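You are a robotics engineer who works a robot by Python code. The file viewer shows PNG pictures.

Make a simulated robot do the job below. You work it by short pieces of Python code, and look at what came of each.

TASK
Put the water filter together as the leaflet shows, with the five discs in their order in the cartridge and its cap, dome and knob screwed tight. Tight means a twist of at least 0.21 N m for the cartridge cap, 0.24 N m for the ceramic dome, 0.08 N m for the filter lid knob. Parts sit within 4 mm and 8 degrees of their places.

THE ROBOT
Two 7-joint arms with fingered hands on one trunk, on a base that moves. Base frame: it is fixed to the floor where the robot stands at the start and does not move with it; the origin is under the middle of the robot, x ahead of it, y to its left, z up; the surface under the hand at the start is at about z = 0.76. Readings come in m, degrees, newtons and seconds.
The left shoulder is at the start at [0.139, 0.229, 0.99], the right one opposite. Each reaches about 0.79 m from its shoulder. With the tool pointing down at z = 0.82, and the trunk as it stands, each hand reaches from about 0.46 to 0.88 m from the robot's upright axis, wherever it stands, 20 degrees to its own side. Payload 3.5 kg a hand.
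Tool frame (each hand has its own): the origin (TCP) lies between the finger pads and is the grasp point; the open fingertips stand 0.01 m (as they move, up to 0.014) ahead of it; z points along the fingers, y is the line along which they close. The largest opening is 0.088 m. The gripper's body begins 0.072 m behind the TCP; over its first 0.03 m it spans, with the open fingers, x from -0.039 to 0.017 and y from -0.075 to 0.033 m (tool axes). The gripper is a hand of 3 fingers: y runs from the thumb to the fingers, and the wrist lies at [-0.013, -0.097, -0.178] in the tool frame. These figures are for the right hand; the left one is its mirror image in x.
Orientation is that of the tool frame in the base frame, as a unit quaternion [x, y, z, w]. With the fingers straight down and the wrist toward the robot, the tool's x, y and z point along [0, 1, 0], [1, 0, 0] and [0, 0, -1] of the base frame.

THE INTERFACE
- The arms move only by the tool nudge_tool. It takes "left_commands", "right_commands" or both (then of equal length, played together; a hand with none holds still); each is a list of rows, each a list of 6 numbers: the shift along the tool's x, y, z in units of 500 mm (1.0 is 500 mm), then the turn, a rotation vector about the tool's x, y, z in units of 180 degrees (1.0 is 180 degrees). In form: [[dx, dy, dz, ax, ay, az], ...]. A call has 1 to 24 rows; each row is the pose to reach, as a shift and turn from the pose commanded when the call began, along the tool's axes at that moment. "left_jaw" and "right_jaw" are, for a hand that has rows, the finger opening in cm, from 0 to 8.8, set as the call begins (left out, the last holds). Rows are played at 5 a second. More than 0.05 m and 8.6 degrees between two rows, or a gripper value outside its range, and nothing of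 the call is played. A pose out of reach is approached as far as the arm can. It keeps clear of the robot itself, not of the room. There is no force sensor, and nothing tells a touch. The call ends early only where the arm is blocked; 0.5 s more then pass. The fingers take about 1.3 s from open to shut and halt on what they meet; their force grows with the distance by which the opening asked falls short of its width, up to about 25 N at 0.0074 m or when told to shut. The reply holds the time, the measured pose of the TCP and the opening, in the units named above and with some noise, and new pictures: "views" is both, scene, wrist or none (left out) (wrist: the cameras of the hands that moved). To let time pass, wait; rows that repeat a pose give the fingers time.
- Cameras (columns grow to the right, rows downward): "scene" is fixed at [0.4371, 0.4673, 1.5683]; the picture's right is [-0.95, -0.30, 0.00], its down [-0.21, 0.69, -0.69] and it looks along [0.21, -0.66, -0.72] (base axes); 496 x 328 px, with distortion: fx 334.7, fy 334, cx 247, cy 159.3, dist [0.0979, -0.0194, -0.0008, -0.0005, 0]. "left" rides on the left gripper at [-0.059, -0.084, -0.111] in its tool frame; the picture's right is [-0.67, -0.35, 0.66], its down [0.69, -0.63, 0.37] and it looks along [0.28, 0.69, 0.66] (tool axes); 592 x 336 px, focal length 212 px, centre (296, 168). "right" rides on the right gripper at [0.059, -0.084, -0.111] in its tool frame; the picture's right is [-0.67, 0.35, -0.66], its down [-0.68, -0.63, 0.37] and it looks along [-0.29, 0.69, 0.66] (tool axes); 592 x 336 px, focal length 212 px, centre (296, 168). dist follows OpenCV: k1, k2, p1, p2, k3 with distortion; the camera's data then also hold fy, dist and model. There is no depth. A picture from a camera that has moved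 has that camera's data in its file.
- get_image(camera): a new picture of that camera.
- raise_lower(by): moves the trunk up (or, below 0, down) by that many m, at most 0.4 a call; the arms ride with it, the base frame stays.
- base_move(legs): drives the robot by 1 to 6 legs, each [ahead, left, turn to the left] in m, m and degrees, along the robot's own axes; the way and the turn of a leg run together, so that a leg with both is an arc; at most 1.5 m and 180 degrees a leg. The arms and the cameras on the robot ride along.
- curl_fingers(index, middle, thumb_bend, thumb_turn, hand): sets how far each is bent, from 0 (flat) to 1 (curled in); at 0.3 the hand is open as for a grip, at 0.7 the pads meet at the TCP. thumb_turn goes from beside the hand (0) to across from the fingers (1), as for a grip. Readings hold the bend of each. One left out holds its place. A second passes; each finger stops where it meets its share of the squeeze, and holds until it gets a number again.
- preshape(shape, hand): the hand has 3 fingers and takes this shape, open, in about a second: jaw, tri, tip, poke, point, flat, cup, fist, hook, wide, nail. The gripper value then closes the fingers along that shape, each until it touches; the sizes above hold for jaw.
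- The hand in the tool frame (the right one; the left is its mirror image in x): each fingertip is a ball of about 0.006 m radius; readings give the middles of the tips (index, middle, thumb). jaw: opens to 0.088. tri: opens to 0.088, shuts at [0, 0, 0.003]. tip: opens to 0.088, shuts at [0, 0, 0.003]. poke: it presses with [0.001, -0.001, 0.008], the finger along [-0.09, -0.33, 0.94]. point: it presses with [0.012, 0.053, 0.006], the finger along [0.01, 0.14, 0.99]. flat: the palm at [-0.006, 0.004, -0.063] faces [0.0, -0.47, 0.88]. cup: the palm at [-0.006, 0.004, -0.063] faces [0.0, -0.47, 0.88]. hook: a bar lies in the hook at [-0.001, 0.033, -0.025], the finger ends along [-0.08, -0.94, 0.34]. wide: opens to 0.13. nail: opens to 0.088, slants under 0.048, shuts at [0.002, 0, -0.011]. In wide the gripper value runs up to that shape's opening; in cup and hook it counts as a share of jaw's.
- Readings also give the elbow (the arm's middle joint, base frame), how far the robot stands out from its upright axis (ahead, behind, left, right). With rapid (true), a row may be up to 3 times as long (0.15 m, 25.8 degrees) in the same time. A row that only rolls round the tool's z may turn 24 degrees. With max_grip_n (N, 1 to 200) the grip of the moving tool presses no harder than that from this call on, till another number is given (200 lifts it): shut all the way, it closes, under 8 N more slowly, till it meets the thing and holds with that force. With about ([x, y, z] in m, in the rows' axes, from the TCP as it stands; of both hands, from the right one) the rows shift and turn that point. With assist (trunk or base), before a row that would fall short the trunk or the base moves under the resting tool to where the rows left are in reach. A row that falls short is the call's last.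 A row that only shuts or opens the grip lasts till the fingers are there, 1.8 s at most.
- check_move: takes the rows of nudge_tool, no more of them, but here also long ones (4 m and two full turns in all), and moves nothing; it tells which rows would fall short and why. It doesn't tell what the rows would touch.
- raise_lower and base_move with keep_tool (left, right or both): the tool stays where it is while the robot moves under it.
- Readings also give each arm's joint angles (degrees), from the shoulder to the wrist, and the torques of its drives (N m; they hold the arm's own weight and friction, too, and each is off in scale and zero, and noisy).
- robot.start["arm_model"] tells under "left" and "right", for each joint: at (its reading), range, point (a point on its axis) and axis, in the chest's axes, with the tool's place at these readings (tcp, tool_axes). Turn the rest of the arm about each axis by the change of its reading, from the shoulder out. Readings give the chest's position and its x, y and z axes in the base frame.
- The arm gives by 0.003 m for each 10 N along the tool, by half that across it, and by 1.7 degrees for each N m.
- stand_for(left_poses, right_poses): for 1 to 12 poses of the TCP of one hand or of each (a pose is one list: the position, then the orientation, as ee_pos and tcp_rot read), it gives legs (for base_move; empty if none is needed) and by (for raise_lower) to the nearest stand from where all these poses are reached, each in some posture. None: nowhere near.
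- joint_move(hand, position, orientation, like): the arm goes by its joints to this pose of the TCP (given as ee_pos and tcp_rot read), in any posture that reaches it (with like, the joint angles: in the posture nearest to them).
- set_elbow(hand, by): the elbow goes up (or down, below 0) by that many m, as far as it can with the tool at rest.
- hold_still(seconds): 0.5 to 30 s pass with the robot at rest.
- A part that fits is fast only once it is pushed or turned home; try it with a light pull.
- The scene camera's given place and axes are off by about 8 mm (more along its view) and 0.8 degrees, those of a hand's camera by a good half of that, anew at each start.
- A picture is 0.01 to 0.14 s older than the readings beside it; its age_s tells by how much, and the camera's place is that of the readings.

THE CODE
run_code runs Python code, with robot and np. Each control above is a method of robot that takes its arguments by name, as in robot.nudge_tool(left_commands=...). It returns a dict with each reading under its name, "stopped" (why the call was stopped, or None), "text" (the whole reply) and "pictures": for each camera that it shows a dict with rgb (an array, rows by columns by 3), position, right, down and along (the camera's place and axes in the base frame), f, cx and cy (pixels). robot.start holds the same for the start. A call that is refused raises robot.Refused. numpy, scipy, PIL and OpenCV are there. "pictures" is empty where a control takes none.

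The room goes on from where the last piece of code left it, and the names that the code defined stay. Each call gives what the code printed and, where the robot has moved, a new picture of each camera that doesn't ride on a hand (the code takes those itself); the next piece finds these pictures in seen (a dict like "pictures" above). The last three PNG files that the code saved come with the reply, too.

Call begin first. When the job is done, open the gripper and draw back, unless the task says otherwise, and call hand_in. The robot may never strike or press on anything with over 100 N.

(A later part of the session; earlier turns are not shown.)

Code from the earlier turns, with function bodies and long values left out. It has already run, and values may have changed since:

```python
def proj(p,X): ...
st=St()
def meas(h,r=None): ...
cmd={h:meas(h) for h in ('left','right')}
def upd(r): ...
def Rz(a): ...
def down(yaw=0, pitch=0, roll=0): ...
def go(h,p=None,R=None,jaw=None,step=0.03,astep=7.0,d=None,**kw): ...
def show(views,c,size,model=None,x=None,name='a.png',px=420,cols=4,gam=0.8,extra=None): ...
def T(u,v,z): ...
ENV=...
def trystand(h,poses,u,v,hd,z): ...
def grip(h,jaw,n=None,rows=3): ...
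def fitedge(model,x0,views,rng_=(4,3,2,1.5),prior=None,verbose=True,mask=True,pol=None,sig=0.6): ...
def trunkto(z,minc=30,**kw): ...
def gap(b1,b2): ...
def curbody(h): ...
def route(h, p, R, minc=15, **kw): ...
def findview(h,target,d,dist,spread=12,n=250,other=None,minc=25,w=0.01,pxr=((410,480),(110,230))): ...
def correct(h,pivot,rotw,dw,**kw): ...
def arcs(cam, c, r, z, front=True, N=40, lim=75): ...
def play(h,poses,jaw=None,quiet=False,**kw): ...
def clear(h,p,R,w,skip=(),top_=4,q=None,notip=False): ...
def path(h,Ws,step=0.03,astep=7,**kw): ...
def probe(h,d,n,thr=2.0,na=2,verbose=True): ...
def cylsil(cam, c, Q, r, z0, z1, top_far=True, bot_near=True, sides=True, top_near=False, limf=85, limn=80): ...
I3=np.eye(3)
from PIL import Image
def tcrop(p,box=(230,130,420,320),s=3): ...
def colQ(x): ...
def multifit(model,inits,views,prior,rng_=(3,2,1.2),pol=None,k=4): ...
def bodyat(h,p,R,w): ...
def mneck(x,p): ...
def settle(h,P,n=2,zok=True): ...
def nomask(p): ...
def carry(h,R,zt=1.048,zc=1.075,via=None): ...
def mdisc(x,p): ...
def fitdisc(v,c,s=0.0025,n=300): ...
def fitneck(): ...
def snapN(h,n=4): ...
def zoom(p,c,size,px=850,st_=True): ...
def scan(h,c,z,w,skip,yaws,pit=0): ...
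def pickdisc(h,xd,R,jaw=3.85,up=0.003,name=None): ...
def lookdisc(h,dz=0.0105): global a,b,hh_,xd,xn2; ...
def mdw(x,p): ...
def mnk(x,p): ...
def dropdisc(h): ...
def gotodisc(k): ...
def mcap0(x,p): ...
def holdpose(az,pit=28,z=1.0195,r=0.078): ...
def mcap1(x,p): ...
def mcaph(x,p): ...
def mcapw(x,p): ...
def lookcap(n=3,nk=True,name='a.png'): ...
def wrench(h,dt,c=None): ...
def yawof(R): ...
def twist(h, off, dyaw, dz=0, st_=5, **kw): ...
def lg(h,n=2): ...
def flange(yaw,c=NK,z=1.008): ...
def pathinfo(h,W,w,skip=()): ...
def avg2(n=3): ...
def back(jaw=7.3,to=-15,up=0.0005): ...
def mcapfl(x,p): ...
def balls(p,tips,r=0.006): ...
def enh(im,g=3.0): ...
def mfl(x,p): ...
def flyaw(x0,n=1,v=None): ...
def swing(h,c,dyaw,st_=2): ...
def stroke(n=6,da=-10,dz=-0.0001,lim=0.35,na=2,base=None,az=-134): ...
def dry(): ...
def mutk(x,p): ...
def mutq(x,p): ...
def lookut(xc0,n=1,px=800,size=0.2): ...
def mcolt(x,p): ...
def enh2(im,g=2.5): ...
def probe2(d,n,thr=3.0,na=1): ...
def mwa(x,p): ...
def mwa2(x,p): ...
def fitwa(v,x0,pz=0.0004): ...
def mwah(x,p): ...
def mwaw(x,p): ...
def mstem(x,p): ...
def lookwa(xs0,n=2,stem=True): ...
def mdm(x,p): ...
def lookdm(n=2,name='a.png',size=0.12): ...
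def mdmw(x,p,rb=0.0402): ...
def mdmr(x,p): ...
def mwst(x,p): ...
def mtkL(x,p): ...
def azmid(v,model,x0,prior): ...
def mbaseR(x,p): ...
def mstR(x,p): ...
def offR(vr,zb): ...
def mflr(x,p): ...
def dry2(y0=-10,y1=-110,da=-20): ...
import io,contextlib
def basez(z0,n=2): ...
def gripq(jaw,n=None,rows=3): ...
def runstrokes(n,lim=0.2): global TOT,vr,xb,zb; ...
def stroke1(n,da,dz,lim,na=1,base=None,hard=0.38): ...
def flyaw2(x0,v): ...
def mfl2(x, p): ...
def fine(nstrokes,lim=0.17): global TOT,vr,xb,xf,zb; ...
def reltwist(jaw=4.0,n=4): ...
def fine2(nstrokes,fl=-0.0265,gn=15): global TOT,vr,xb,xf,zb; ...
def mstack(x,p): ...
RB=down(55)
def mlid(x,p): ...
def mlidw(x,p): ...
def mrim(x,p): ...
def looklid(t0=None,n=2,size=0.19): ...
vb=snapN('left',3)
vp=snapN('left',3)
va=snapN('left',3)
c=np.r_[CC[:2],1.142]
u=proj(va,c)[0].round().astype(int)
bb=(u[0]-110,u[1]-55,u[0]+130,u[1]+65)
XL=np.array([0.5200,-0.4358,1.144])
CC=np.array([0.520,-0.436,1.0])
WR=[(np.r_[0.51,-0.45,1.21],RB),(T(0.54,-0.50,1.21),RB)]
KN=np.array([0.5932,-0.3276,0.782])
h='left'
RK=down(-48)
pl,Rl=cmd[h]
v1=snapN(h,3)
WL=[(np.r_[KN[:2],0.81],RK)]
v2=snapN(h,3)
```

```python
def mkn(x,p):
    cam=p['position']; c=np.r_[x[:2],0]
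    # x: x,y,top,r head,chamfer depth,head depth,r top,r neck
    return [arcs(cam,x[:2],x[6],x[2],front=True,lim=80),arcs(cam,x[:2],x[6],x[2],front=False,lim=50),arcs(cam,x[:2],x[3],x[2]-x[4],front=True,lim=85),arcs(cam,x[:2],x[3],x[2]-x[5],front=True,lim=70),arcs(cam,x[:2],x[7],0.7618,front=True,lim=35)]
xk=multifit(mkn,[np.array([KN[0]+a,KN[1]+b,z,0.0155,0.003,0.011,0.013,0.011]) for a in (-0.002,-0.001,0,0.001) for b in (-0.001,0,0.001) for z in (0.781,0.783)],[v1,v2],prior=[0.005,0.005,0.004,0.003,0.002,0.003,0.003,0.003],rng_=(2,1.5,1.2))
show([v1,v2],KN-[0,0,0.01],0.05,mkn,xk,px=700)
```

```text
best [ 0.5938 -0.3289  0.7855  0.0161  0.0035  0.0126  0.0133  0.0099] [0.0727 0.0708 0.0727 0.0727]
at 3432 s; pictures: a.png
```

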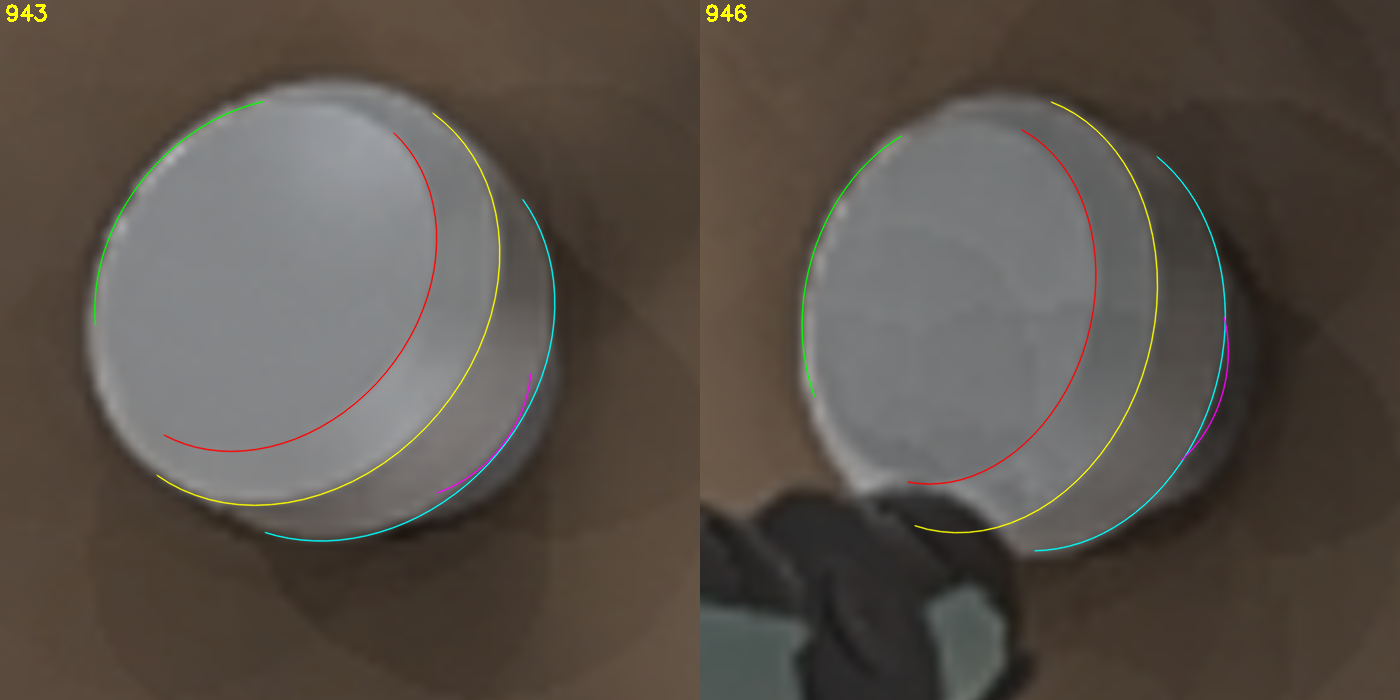

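```python
ENV.pop('knob')
e=settle(h,np.r_[xk[:2],0.81]); go(h,d=e*0.8+[0,0,-0.016],step=0.008,quiet=True)
e=settle(h,np.r_[xk[:2],0.794]); go(h,d=e*0.7+[0,0,-0.0135],step=0.007)
e=settle(h,np.r_[xk[:2],0.7803]); go(h,d=e*0.7,quiet=True)
v0=snapN(h,2)
grip(h,3.4); grip(h,2.3)
v1=snapN(h,2)
go(h,d=[0,0,0.008],step=0.004,quiet=True)
P,R_=cmd[h]; play(h,[(P+[0,0,z],R_) for z in (0.015,0.015,0,0,0.015,0.015,0,0)],quiet=True); upd(robot.hold_still(seconds=5)); v2=snapN(h,3); print(st.r[h+'_grip_width'],st.r[h+'_fingertips'])
bx=(255,165,345,275)
Image.fromarray(np.hstack([(255*(tcrop(x,bx,6)/255.)**0.7).astype(np.uint8) for x in (v0,v1,v2)])).save('a.png')
```

```text
off [ 1.1 -1.1  0.1]
  off [-0.6  0.4 -0.5]
left p [ 0.5943 -0.3292  0.7799] err mm [ 0.7 -1.  -0.3] deg 0.3 w 0.0423 q [44.1, 38.0, -57.2, 78.1, 55.7, -47.1, 32.4] t 3436.2
  off [-0.4  0.4  0.4]
left p [ 0.5942 -0.3293  0.78  ] err mm [ 0.9 -1.3 -0.5] deg 0.3 w 0.0337 q [44.1, 38.0, -57.2, 78.1, 55.7, -47.1, 32.4] t 3440.1
   tips [[-0.0065, 0.0234, 0.0036], [0.0078, 0.0227, 0.0028], [0.0001, -0.0241, 0.0029]] bend [0.54, 0.54, 0.54, 1.0]
left p [ 0.5942 -0.3293  0.7799] err mm [ 0.9 -1.3 -0.6] deg 0.3 w 0.0247 q [44.1, 38.0, -57.2, 78.1, 55.7, -47.1, 32.4] t 3441.6
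   tips [[-0.0063, 0.0184, 0.0029], [0.0083, 0.0181, 0.0024], [0.0001, -0.0207, 0.0017]] bend [0.59, 0.59, 0.58, 1.0]
0.0248 [[-0.0073, 0.0182, 0.0044], [0.0083, 0.0181, 0.0024], [0.0001, -0.0207, 0.0017]]
at 3452 s; pictures: scene, a.png
```

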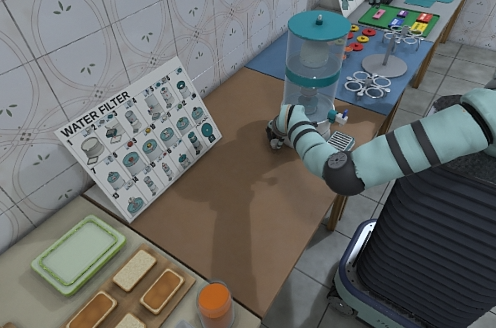

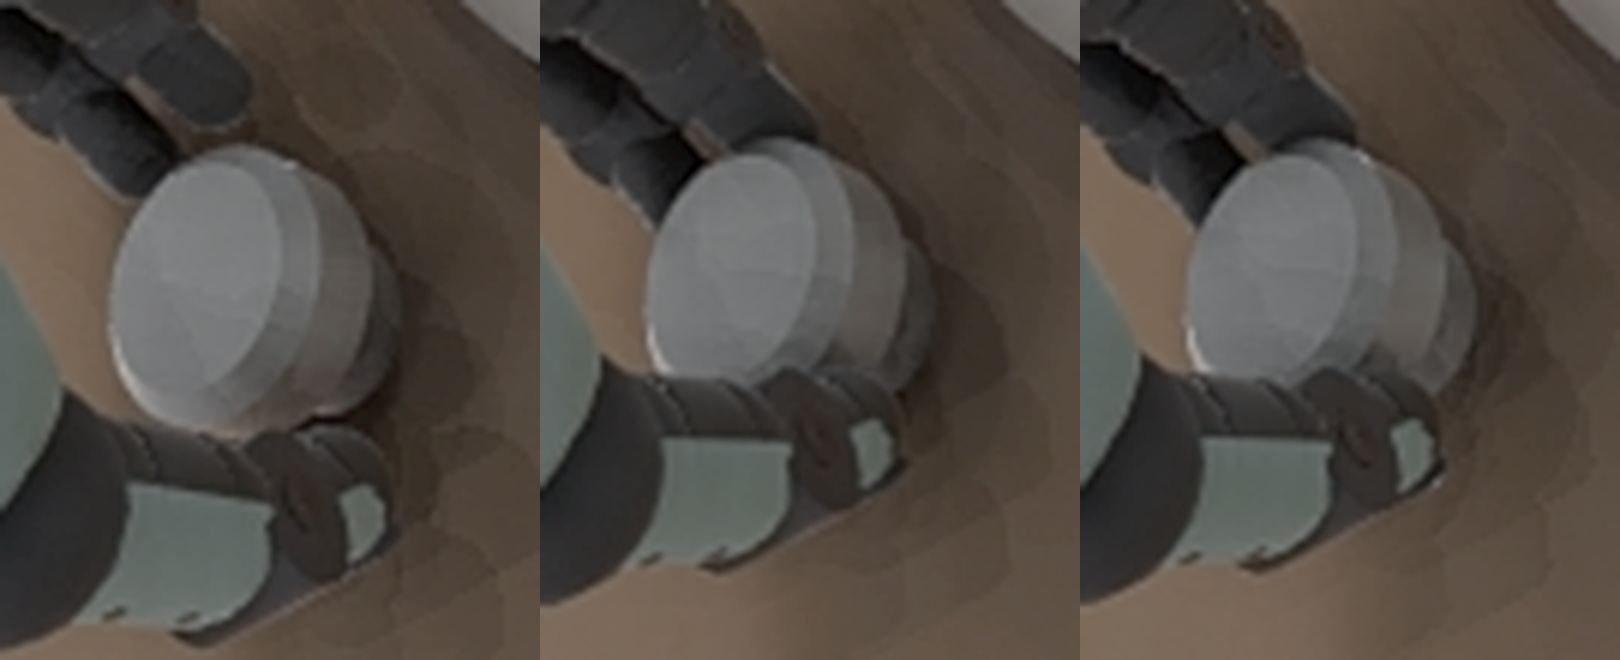

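```python
def mknw(x,p):
    # x: centre of the knob's underside, tilt
    cam=p['position']; Q=colQ(x); c=np.array(x[:3]); cl=Q.T@(cam-c); H=0.0235
    if p['h']=='right': return 3*cylsil(cam,c,Q,0.0161,H-0.0126,H-0.0035,top_far=False,bot_near=False)+3*cylsil(cam,c,Q,RN,0,0.009,top_far=False,bot_near=False)+cylsil(cam,c,Q,RN,0,0.009,top_far=False,sides=False,limn=65)+cylsil(cam,c,Q,0.0133,0,H,bot_near=False,sides=False,limf=65)
    L=[arcs(cl,[0,0],0.0133,H,front=True,lim=80),arcs(cl,[0,0],0.0133,H,front=False,lim=50),arcs(cl,[0,0],0.0161,H-0.0035,front=True,lim=85),arcs(cl,[0,0],0.0161,H-0.0126,front=True,lim=70),arcs(cl,[0,0],RN,0,front=True,lim=45)]
    return [c+l@Q.T for l in L]
RN=0.012
go(h,np.r_[0.63,-0.27,0.82],step=0.015)
trunkto(1.31)
RK2=down(-25)
tgt=np.r_[XL[:2],1.172]; d=Rz(85)@np.array([1,0,0.])+[0,0,-0.03]
ob=bodyat('left',np.r_[XL[:2],1.18],down(-60),0.04)
vw=findview('right',tgt,d,0.145,n=400,other=ob,minc=20,w=0.028,pxr=((400,490),(120,220)))
print(route('right',*vw))
vr=snapN('right',2); v=snapN('left',1); print(vr['position'],st.r['left_grip_width'])
Image.fromarray(np.hstack([show([vr],tgt,0.06,px=660,name=None),(255*(tcrop(v,bx,6)/255.)**0.7).astype(np.uint8)])).save('a.png')
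```

```text
left p [ 0.6312 -0.2698  0.8204] err mm [1.2 0.2 0.4] deg 0.3 w 0.0248 q [45.8, 47.7, -55.3, 79.7, 69.6, -46.5, 21.8] t 3453.2
None [0.0117, -0.2975, 1.3125] [[0.953, -0.3025, -0.0161], [0.3025, 0.9531, 0.0004], [0.0152, -0.0053, 0.9999]] [-0.386, 0.068]
left p [ 0.6307 -0.2706  0.9113] err mm [ 0.2 -0.1  0. ] deg 0.0 w 0.0248 q [42.6, 42.3, -50.9, 73.3, 71.3, -48.7, 15.4] t 3456.0
right p [ 0.3713 -0.635   1.2239] err mm [0.2 0.  0. ] deg 0.0 w 0.0277 q [60.0, 75.2, -39.3, 109.4, 135.2, -84.9, -1.4] t 3456.0
view [ 0.7227 -0.2906  1.207 ] [ 55.  17. -15.  52. 144. -69. -66.] clear 42 gap 45
right p [ 0.6051 -0.4897  1.2081] err mm [-1.1 -0.5  1.1] deg 0.6 w 0.0277 q [53.9, 16.4, -14.1, 54.5, 143.1, -69.3, -65.1] t 3458.5
True
[ 0.4888 -0.5771  1.1719] 0.0248
at 3460 s; pictures: scene, a.png
```

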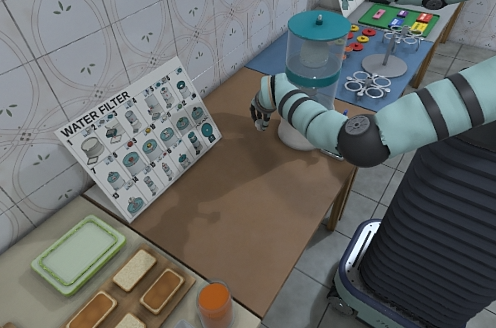

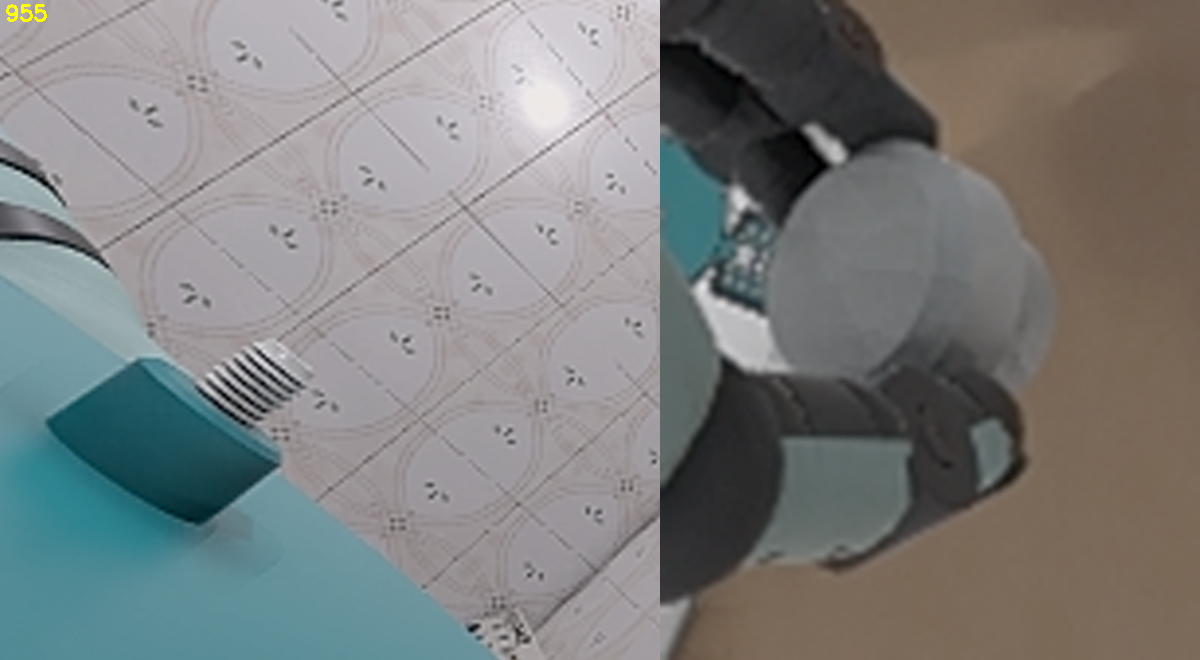

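```python
ob=curbody('right')
print([(yw,round(gap(bodyat('left',np.r_[XL[:2],1.185],down(yw),0.04),ob)*1000)) for yw in (-10,-25,-50,-80,-110)])
WL=[(np.r_[0.60,-0.26,1.22],RK),(np.r_[XL[:2],1.22],RK2),(np.r_[XL[:2],1.198],RK2)]
pathinfo('left',WL,0.025,skip=('stem',)); print(path('left',WL,step=0.02))
def mbs(x,p):
    cam=p['position']; c=np.r_[x[:2],0]
    if p['h']=='right': return 3*cylsil(cam,c,I3,0.009,x[2]-0.011,x[2],top_far=False,bot_near=False)+cylsil(cam,c,I3,0.009,x[2]-0.012,x[2],top_far=False,sides=False,top_near=True,limn=65)
    return cylsil(cam,c,I3,0.009,x[2]-0.012,x[2],top_far=False,top_near=True,limn=65)+[arcs(cam,x[:2],0.083,x[2]-0.012,front=False,lim=95,N=50),arcs(cam,x[:2],0.083,x[2]-0.015,front=True,lim=70,N=50)]
def lookkn(n=3,boss=True,xb0=None):
    vl=snapN('left',n); vr=nomask(snapN('right',n)); P_=vl['T']['left'][0]
    x=multifit(mknw,[np.r_[P_+[a,b,c],0,0] for a in (-0.002,0,0.002) for b in (-0.002,0,0.002) for c in (-0.0195,-0.018)],[vl,vr],prior=[0.005,0.005,0.004,0.005,0.005],rng_=(2,1.5,1.2))
    xb=multifit(mbs,[np.r_[XL[:2]+[a,b],z] for a in (-0.002,0,0.002) for b in (-0.002,0,0.002) for z in (1.155,1.157)],[vl,vr],prior=[0.005,0.005,0.003],rng_=(2,1.5,1.2)) if boss else xb0
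    print('knob - boss top mm',((x[:3]-xb)*1000).round(1),'tilt',(x[3:]*1000).round(1),'from TCP',((x[:3]-P_)*1000).round(1))
    show([vl,vr],(x[:3]+xb)/2+[0,0,0.008],0.065,lambda x_,p:mknw(x,p)+mbs(xb,p),x,px=800); return x,xb,vl,vr
x,xbo,vl,vr=lookkn()
```

```text
[(-10, 43), (-25, 43), (-50, 41), (-80, 49), (-110, 55)]
   [ 0.6  -0.26  1.22] clear (88, 'lid', 'finger') arm (156, 'lid') gap 172 e 0.0001 [ 67.  64. -45.  99. 103. -84.  42.]
   [ 0.52  -0.436  1.22 ] clear (56, 'boss', 'tip') arm (209, 'lid') gap 44 e 0.0002 [  88.   39.  -64.   99.   93. -104.  102.]
   [ 0.52  -0.436  1.198] clear (34, 'boss', 'tip') arm (190, 'lid') gap 44 e 0.0001 [  85.   38.  -65.  100.   89. -102.  103.]
left p [ 0.5201 -0.4357  1.1983] err mm [0.1 0.1 0.3] deg 0.2 w 0.0258 q [86.2, 38.8, -65.3, 100.9, 89.9, -102.0, 103.2] t 3467.1
True
best [ 0.5194 -0.4344  1.1808 -0.0003  0.0042] [0.0517 0.0489 0.0482 0.048 ]
best [ 0.521  -0.4359  1.1561] [0.0659 0.0662 0.0637 0.0754]
knob - boss top mm [-1.6  1.5 24.7] tilt [-0.3  4.2] from TCP [ -0.6   1.6 -17.9]
at 3470 s; pictures: scene, a.png
```

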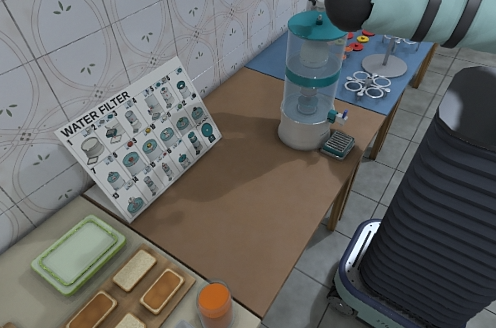

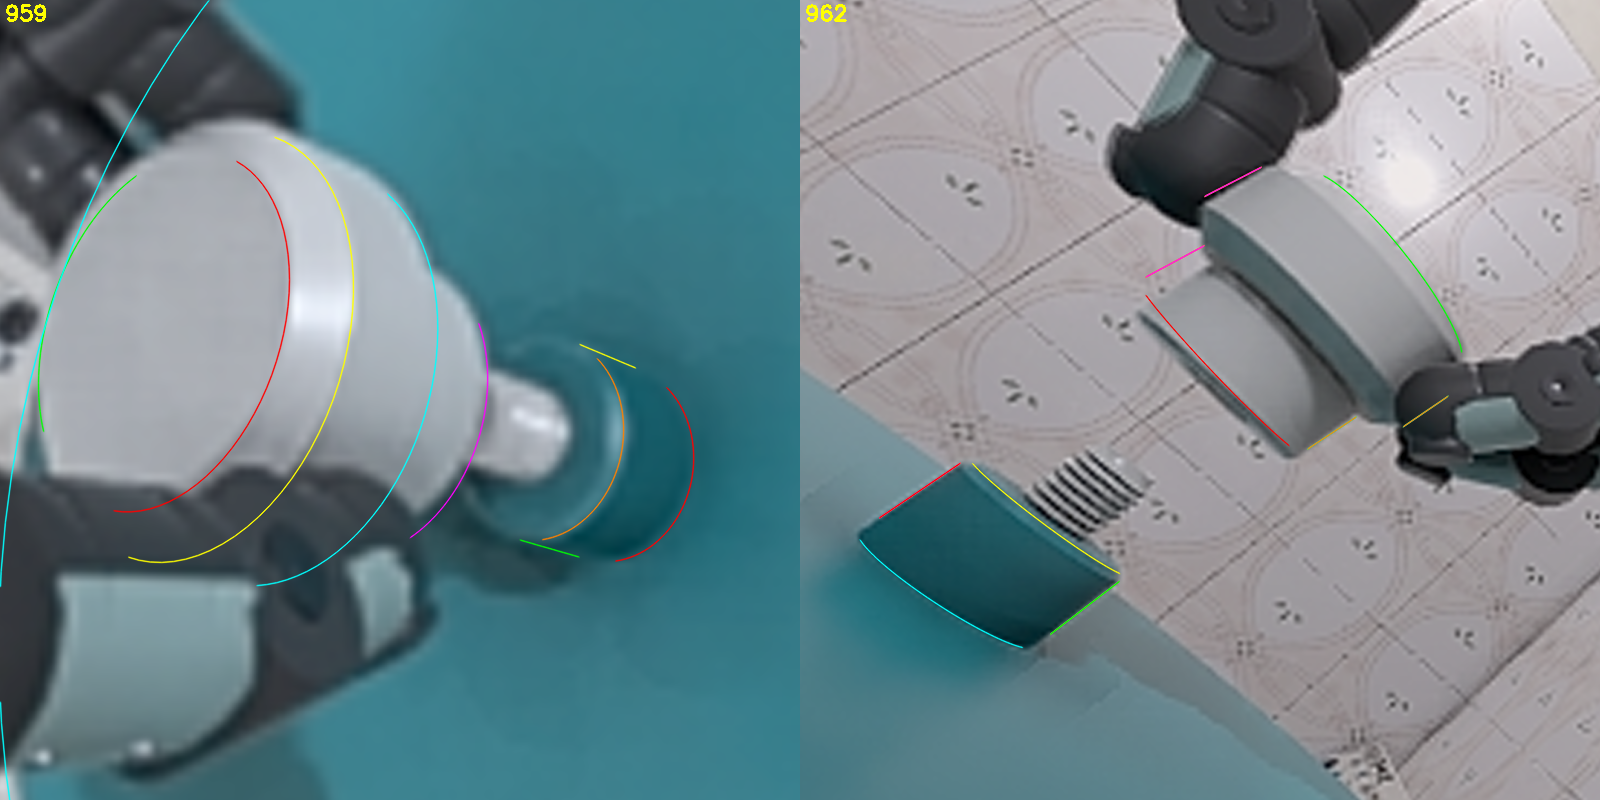

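```python
def mknr(x,p):
    global RN
    RN=x[5]; return mknw(x[:5],p)
P_=vl['T']['left'][0]
x6=multifit(mknr,[np.r_[x[:3]+[a,b,c],0,t,0.0105] for a in (0,0.001) for b in (-0.001,0,0.001) for c in (-0.001,0) for t in (0.001,0.004)],[vl,vr],prior=[0.005,0.005,0.004,0.005,0.005,0.002],rng_=(2,1.5,1.2))
RN=x6[5]; x=x6[:5]; print(((x[:3]-xbo)*1000).round(1),(x[3:]*1000).round(1))
for v in (vl,vr):
    x1=fitedge(mknw,x,[v],rng_=(1.5,1.2),prior=[0.002,0.002,0.0005,0.003,0.003],verbose=False); b1=fitedge(mbs,xbo,[v],rng_=(1.5,1.2),prior=[0.002,0.002,0.0005],verbose=False)
    d=xbo[:2]-v['position'][:2]; d/=np.linalg.norm(d); n_=np.array([-d[1],d[0]]); print(v['h'],'lateral axis',n_.round(2),'offset %.1f'%((x1[:2]-b1[:2])@n_*1000),'tilt',(x1[3:]*1000).round(1))
show([vl,vr],(x[:3]+xbo)/2+[0,0,0.008],0.065,lambda x_,p:mknw(x,p)+mbs(xbo,p),x,px=800)
```

```text
best [ 0.5203 -0.4354  1.1804 -0.0023  0.0024  0.0109] [0.061  0.0611 0.061  0.0536]
[-0.7  0.5 24.4] [-2.3  2.4]
left lateral axis [-0.21  0.98] offset 1.5 tilt [-1.1  5.2]
right lateral axis [-0.98  0.22] offset 0.7 tilt [-1.7  2. ]
at 3470 s; pictures: a.png
```

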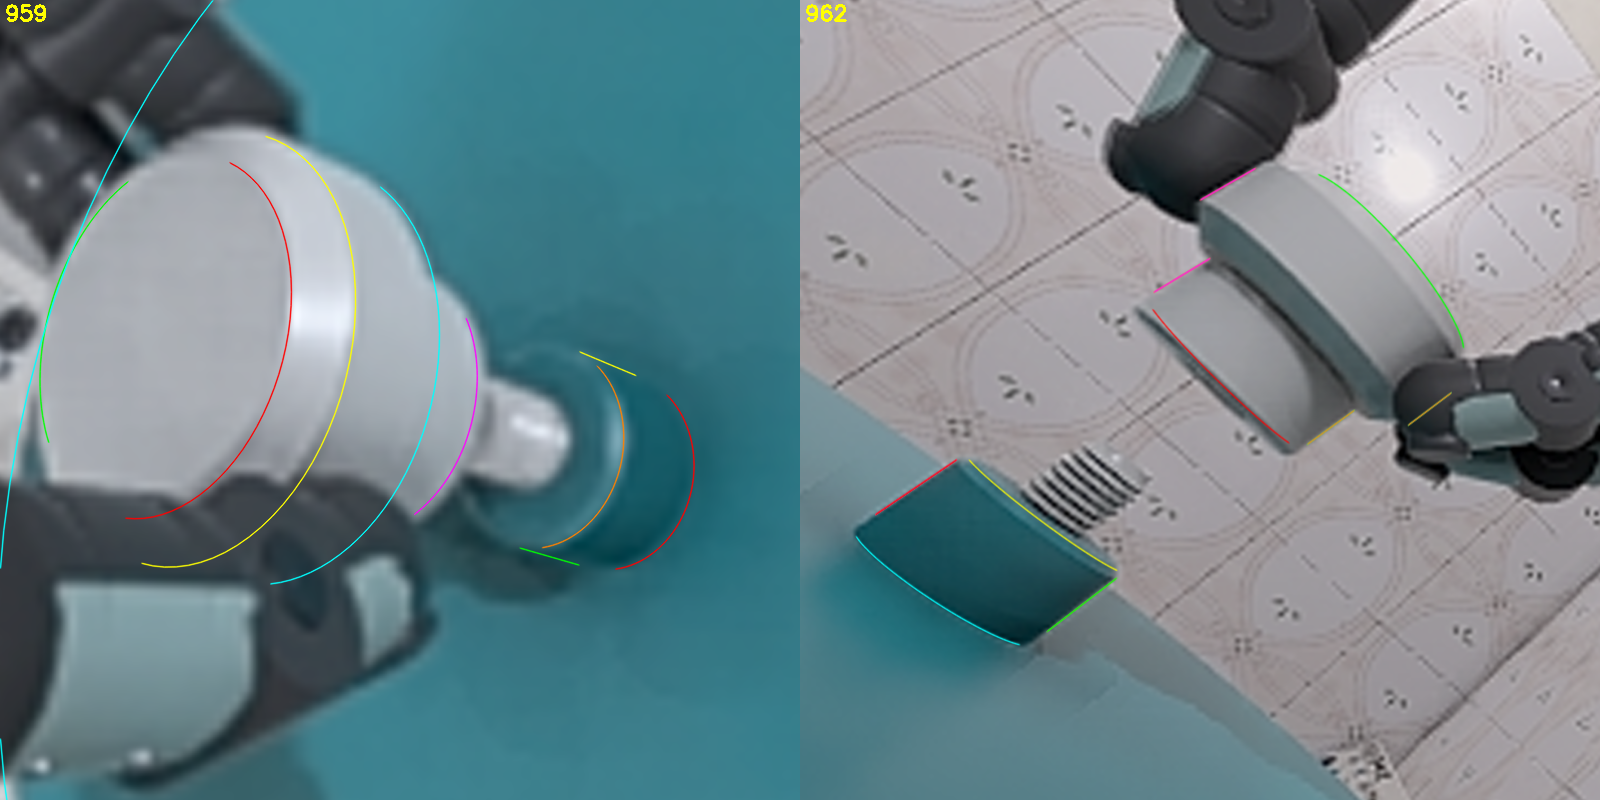

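```python
correct(h,x[:3],[1.3,-2.2,0],np.array([0.0004,-0.0009,-0.011]),step=0.004,astep=2)
def lateral(x,vl,vr):
    for v in (vl,vr):
        x1=fitedge(mknw,x,[v],rng_=(1.5,1.2),prior=[0.002,0.002,0.0005,0.003,0.003],verbose=False); b1=fitedge(mbs,xbo,[v],rng_=(1.5,1.2),prior=[0.002,0.002,0.0005],verbose=False)
        d=xbo[:2]-v['position'][:2]; d/=np.linalg.norm(d); n_=np.array([-d[1],d[0]]); print(v['h'],'lateral axis',n_.round(2),'offset %.1f'%((x1[:2]-b1[:2])@n_*1000),'tilt',(x1[3:]*1000).round(1))
x,_,vl,vr=lookkn(); lateral(x,vl,vr)
```

```text
left p [ 0.5174 -0.4371  1.1868] err mm [-2.3  0.  -0.2] deg 0.4 w 0.0248 q [85.9, 38.0, -67.0, 101.7, 87.4, -102.8, 104.6] t 3471.2
best [ 0.5203 -0.4342  1.1673  0.002  -0.0005] [0.0592 0.0501 0.0511 0.0592]
best [ 0.5207 -0.4371  1.1563] [0.0553 0.056  0.0653 0.0619]
knob - boss top mm [-0.4  2.9 11. ] tilt [ 2.  -0.5] from TCP [  2.8   2.9 -19.6]
left lateral axis [-0.23  0.97] offset 0.0 tilt [-0.7 -0.8]
right lateral axis [-0.98  0.22] offset 1.1 tilt [ 3.5 -1. ]
at 3474 s; pictures: scene, a.png
```

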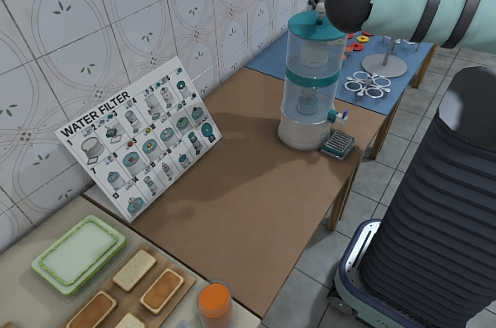

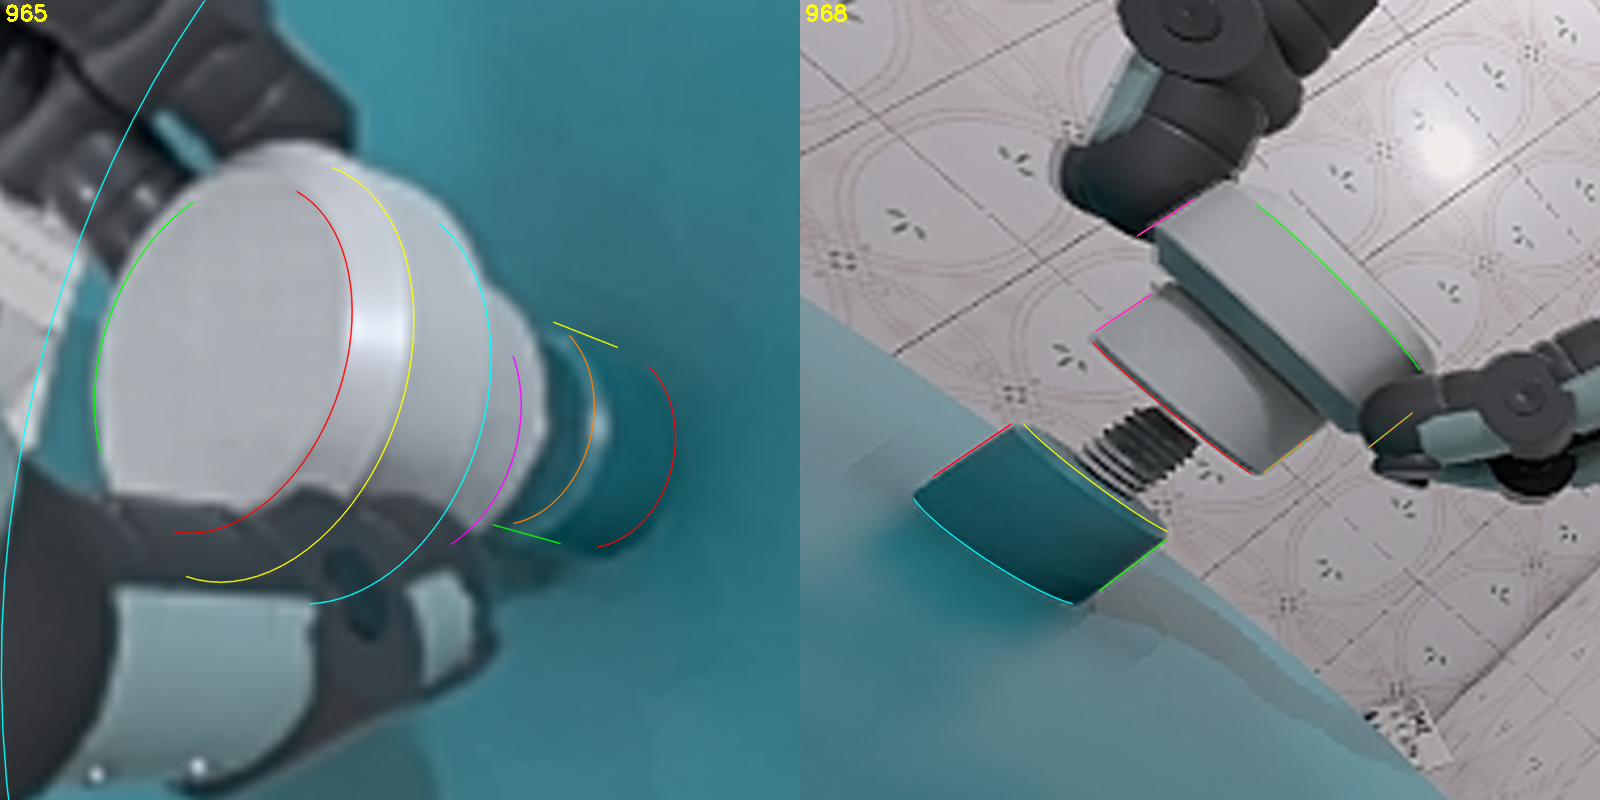

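```python
go(h,d=[0.0011,-0.0002,0],quiet=True)
print(probe(h,[0,0,-0.001],9,thr=1.8,na=2))
x,_,vl,vr=lookkn(boss=False,xb0=xbo); lateral(x,vl,vr)
```

```text
p [ 0.5205 -0.4372  1.1862] lag -1.0 F [ 0.1 -0.1 -0.1] w 0.0247
  p [ 0.5194 -0.4373  1.1859] lag -0.3 F [-0.1  0.1  0.1] w 0.0250
  p [ 0.5202 -0.4375  1.1847] lag -0.5 F [-0.   0.1 -0. ] w 0.0253
  p [ 0.5208 -0.4383  1.1838] lag -0.4 F [-0.1  0.1  0.2] w 0.0238
  p [ 0.5198 -0.437   1.1822] lag -1.0 F [ 0.  -0.1 -0.3] w 0.0251
  p [ 0.5202 -0.4376  1.1835] lag 1.3 F [ 0.3 -0.3 -0.1] w 0.0251
  p [ 0.521  -0.4372  1.1812] lag 0.0 F [ 0.4 -0.7 -0.6] w 0.0249
  p [ 0.5209 -0.4373  1.1811] lag 0.9 F [-0.1 -0.1 -1.1] w 0.0249
  p [ 0.5202 -0.4377  1.1806] lag 1.4 F [-1.2  0.6 -2.8] w 0.0249
True
best [ 0.5206 -0.438   1.1618 -0.0034  0.0021] [0.0553 0.0514 0.0547 0.0517]
knob - boss top mm [-0.4 -2.   5.7] tilt [-3.4  2.1] from TCP [  0.4  -0.3 -18.8]
left lateral axis [-0.24  0.97] offset 0.2 tilt [-1.7  4.4]
right lateral axis [-0.98  0.22] offset 0.0 tilt [-1.3  0.8]
at 3494 s; pictures: scene, a.png
```

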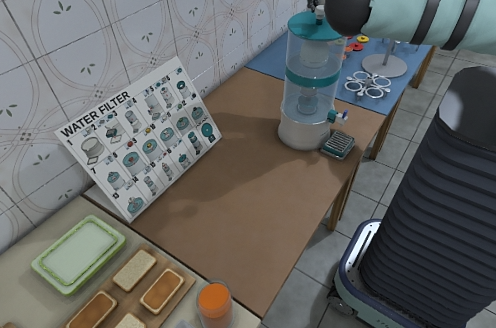

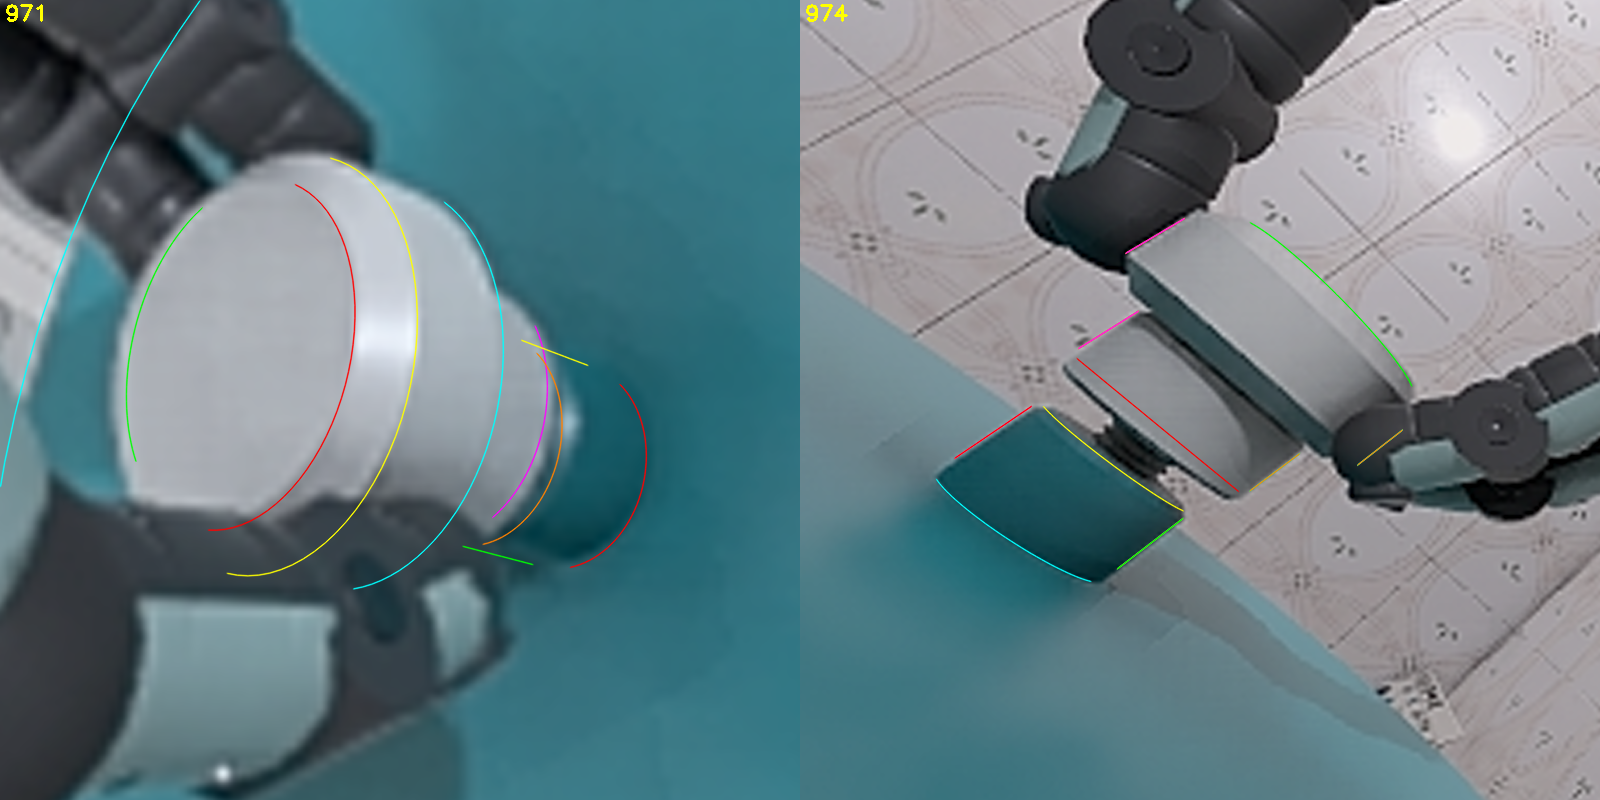

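```python
OFF=np.array([0.0005,-0.0005,0.0])
def mkR(x,p):
    cam=p['position']; c=np.r_[x[:2],0]
    return 3*cylsil(cam,c,I3,0.0109,x[2]+0.001,x[2]+0.008,top_far=False,bot_near=False)+3*cylsil(cam,c,I3,0.0109,x[2],x[2]+0.009,top_far=False,sides=False,limn=65)+2*[arcs(cam,x[:2],0.0161,x[2]+0.0109,front=True,lim=50)]
def knobz(z0,n=3):
    vr=nomask(snapN('right',n))
    with contextlib.redirect_stdout(io.StringIO()):
        xk_=multifit(mkR,[np.array([xbo[0],xbo[1],z0+dz]) for dz in (-0.0012,-0.0008,-0.0004,0,0.0004)],[vr],prior=[0.0005,0.0005,0.003],rng_=(1.2,1.0),k=2)
    return xk_,vr
xk0,vk0=knobz(1.1612); print(xk0.round(4))
for i in range(4):
    twist(h,OFF,-21,-0.0001); lg(h,1)
xk1,vk1=knobz(xk0[2]); print(xk1.round(4))
go(h,d=[0,0,0.0008],quiet=True); gripq(3.8)
twist(h,OFF,-10-yawof(cmd[h][1]),0,st_=8); lg(h,1)
xk2,vk2=knobz(xk1[2]); print(xk2.round(4))
c=np.r_[xbo[:2],1.168]
Image.fromarray(np.hstack([show([q],c,0.05,mkR,x_,px=530,name=None) for q,x_ in ((vk0,xk0),(vk1,xk1),(vk2,xk2))])).save('a.png')
```

```text
[ 0.5212 -0.4363  1.1602]
  yaw -46.1 lag -0.05 [ 0.5201 -0.4376  1.1802] zlag 2.3 t [16.1   5.6   3.55  0.2  -0.29 -0.15 -0.02] w 0.0249 tips x [-6.9  8.  -0.7]
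  yaw -67.1 lag -0.04 [ 0.5199 -0.4372  1.18  ] zlag 2.2 t [16.12  6.19  3.27  0.48 -0.21 -0.23 -0.05] w 0.0249 tips x [-6.9  8.   0.2]
  yaw -88.1 lag -0.05 [ 0.5199 -0.4373  1.18  ] zlag 2.3 t [18.56  5.77  4.11  1.34 -0.2   0.46 -0.02] w 0.0248 tips x [-6.6  8.   0.4]
  yaw -108.8 lag 0.23 [ 0.5202 -0.4371  1.1789] zlag 1.3 t [18.95  6.39  3.64  2.32  0.06  0.41  0.  ] w 0.0251 tips x [-6.6  5.7  0.4]
[ 0.5213 -0.4367  1.1599]
  yaw -10.0 lag 0.00 [ 0.5211 -0.4378  1.1792] zlag 0.8 t [18.03  6.03  3.91  0.07 -0.5  -0.19  0.02] w 0.0375 tips x [-6.7  6.7  0.4]
[ 0.5215 -0.4361  1.16  ]
at 3512 s; pictures: scene, a.png
```

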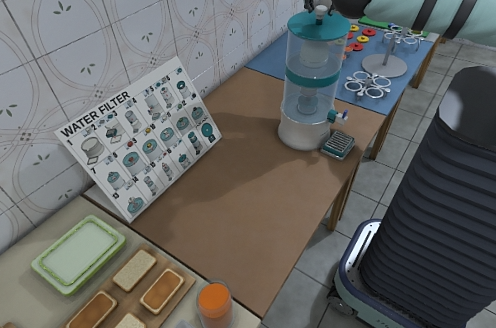

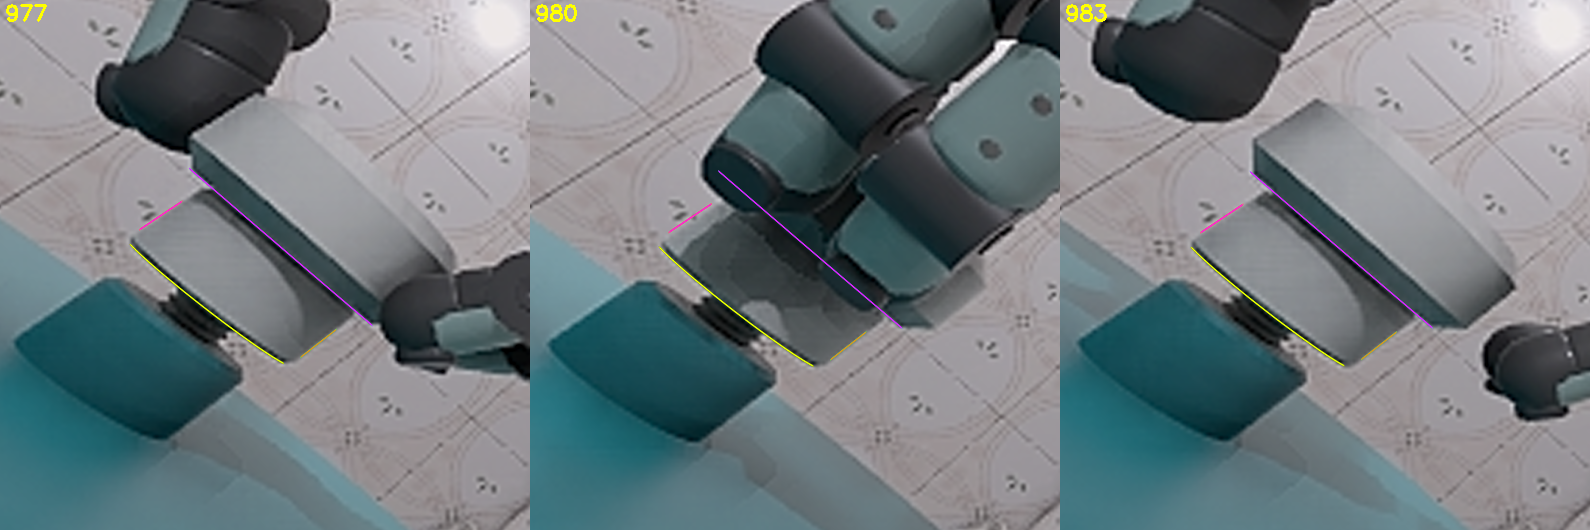

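```python
zk=xk2[2]; TK=84
def kstrokes(n,press=0.0008):
    global zk,TK,vk,xk_
    for s_ in range(n):
        gripq(2.3); go(h,d=[0,0,-press],quiet=True)
        twist(h,OFF,-100,-0.00033); TK+=100
        a1=avg2(3); gripq(3.8); a0=avg2(3); W=wrench(h,a1['tl']-a0['tl'])
        go(h,d=[0,0,press],quiet=True); twist(h,OFF,100,0,st_=8)
        xk_,vk=knobz(zk-0.0003); dz=xk_[2]-zk; zk=xk_[2]
        print(TK,'z %.4f'%zk,'dz %.2f'%(dz*1000),'F',W[:3].round(1),'Mz %.2f'%W[5],'w',a1['w'],'TCP',a1['p'].round(4),'q3',st.r['left_joint angles'][2])
        if -W[5]>0.13: break
    vl=snapN('left',2)
    Image.fromarray(np.hstack([show([vk],c,0.05,mkR,xk_,px=650,name=None),show([vl],c,0.07,px=650,name=None)])).save('a.png')
kstrokes(5)
```

```text
184 z 1.1596 dz -0.31 F [ 2.8 -2.8 -1.2] Mz 0.01 w 0.024 TCP [ 0.5188 -0.4368  1.1782] q3 -74.7
284 z 1.1593 dz -0.37 F [ 1.4 -2.7  0.2] Mz -0.05 w 0.0269 TCP [ 0.52   -0.4376  1.1778] q3 -75.2
384 z 1.1590 dz -0.29 F [ 0.7  0.8 -1.6] Mz -0.04 w 0.0249 TCP [ 0.5196 -0.4367  1.1786] q3 -76.9
484 z 1.1586 dz -0.37 F [ 1.  -0.  -1.1] Mz -0.03 w 0.0262 TCP [ 0.5194 -0.4369  1.1771] q3 -78.4
584 z 1.1584 dz -0.21 F [ 0.4 -0.6  0.2] Mz -0.00 w 0.0261 TCP [ 0.5204 -0.4354  1.1788] q3 -78.7
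at 3595 s; pictures: scene, a.png
```

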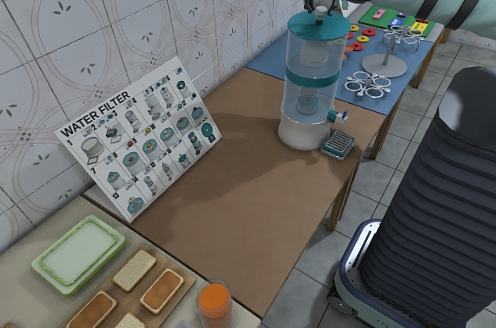

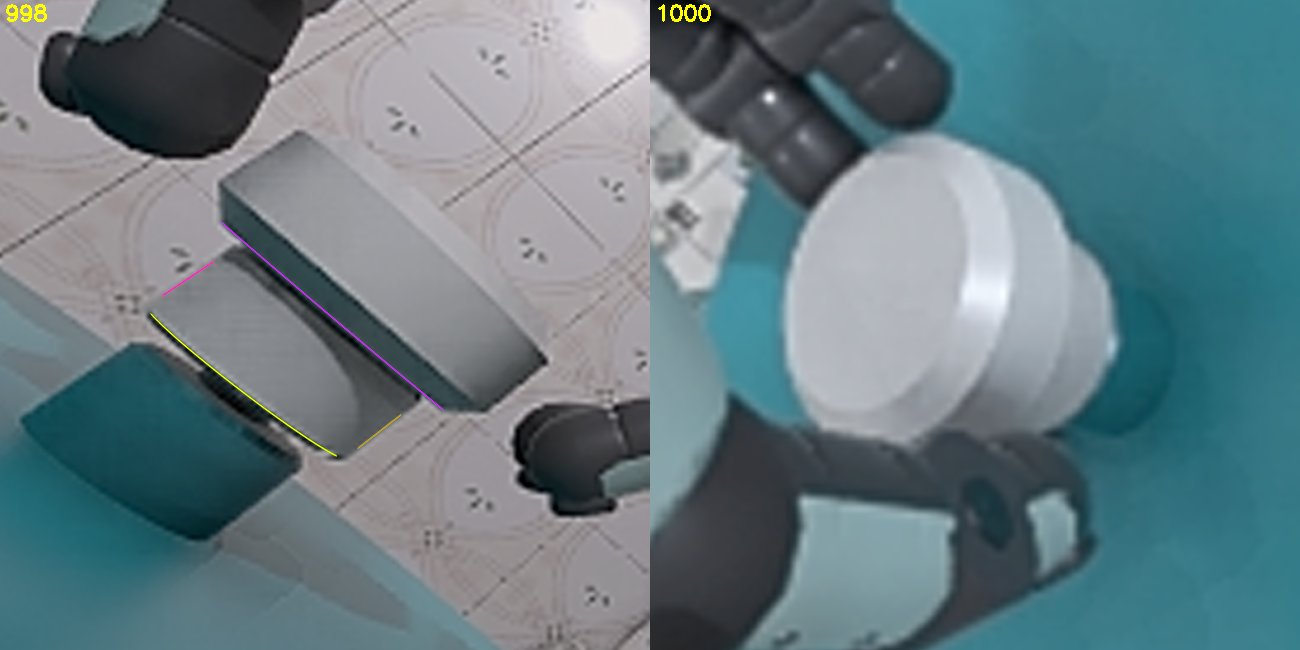

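```python
kstrokes(4,press=0.0014)
```

```text
684 z 1.1580 dz -0.39 F [ 2.7 -2.6 -1.5] Mz 0.03 w 0.0258 TCP [ 0.5203 -0.4363  1.1767] q3 -80.2
784 z 1.1577 dz -0.29 F [-0.8  0.6 -1.4] Mz 0.08 w 0.0257 TCP [ 0.5196 -0.4361  1.1766] q3 -81.2
884 z 1.1573 dz -0.42 F [ 2.8 -1.9 -2.4] Mz -0.03 w 0.0252 TCP [ 0.5191 -0.4373  1.1758] q3 -82.2
984 z 1.1570 dz -0.29 F [ 0.1 -0.6 -1.7] Mz 0.08 w 0.0252 TCP [ 0.5203 -0.4367  1.177 ] q3 -83.6
at 3662 s; pictures: scene, a.png
```

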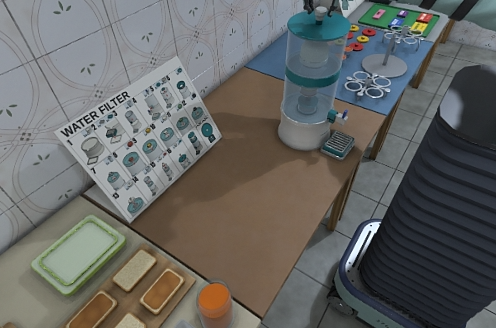

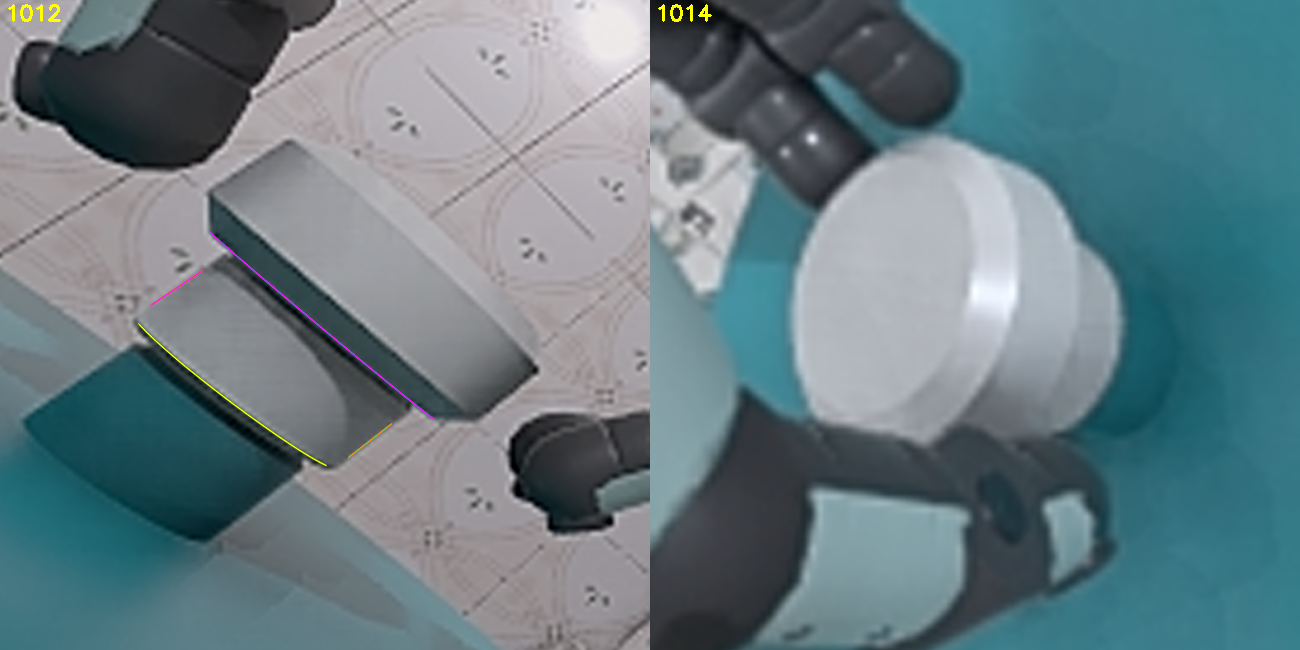

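```python
kstrokes(3,press=0.0014)
```

```text
1084 z 1.1566 dz -0.40 F [ 2.1 -3.1 -0.9] Mz -0.08 w 0.025 TCP [ 0.5211 -0.436   1.1756] q3 -86.2
1184 z 1.1566 dz -0.04 F [ 0.7 -1.7 -1.7] Mz 0.03 w 0.0266 TCP [ 0.5204 -0.4353  1.1775] q3 -87.8
1284 z 1.1560 dz -0.60 F [ 3.3 -2.8 -1. ] Mz -0.13 w 0.0264 TCP [ 0.5208 -0.436   1.1763] q3 -88.0
at 3713 s; pictures: scene, a.png
```

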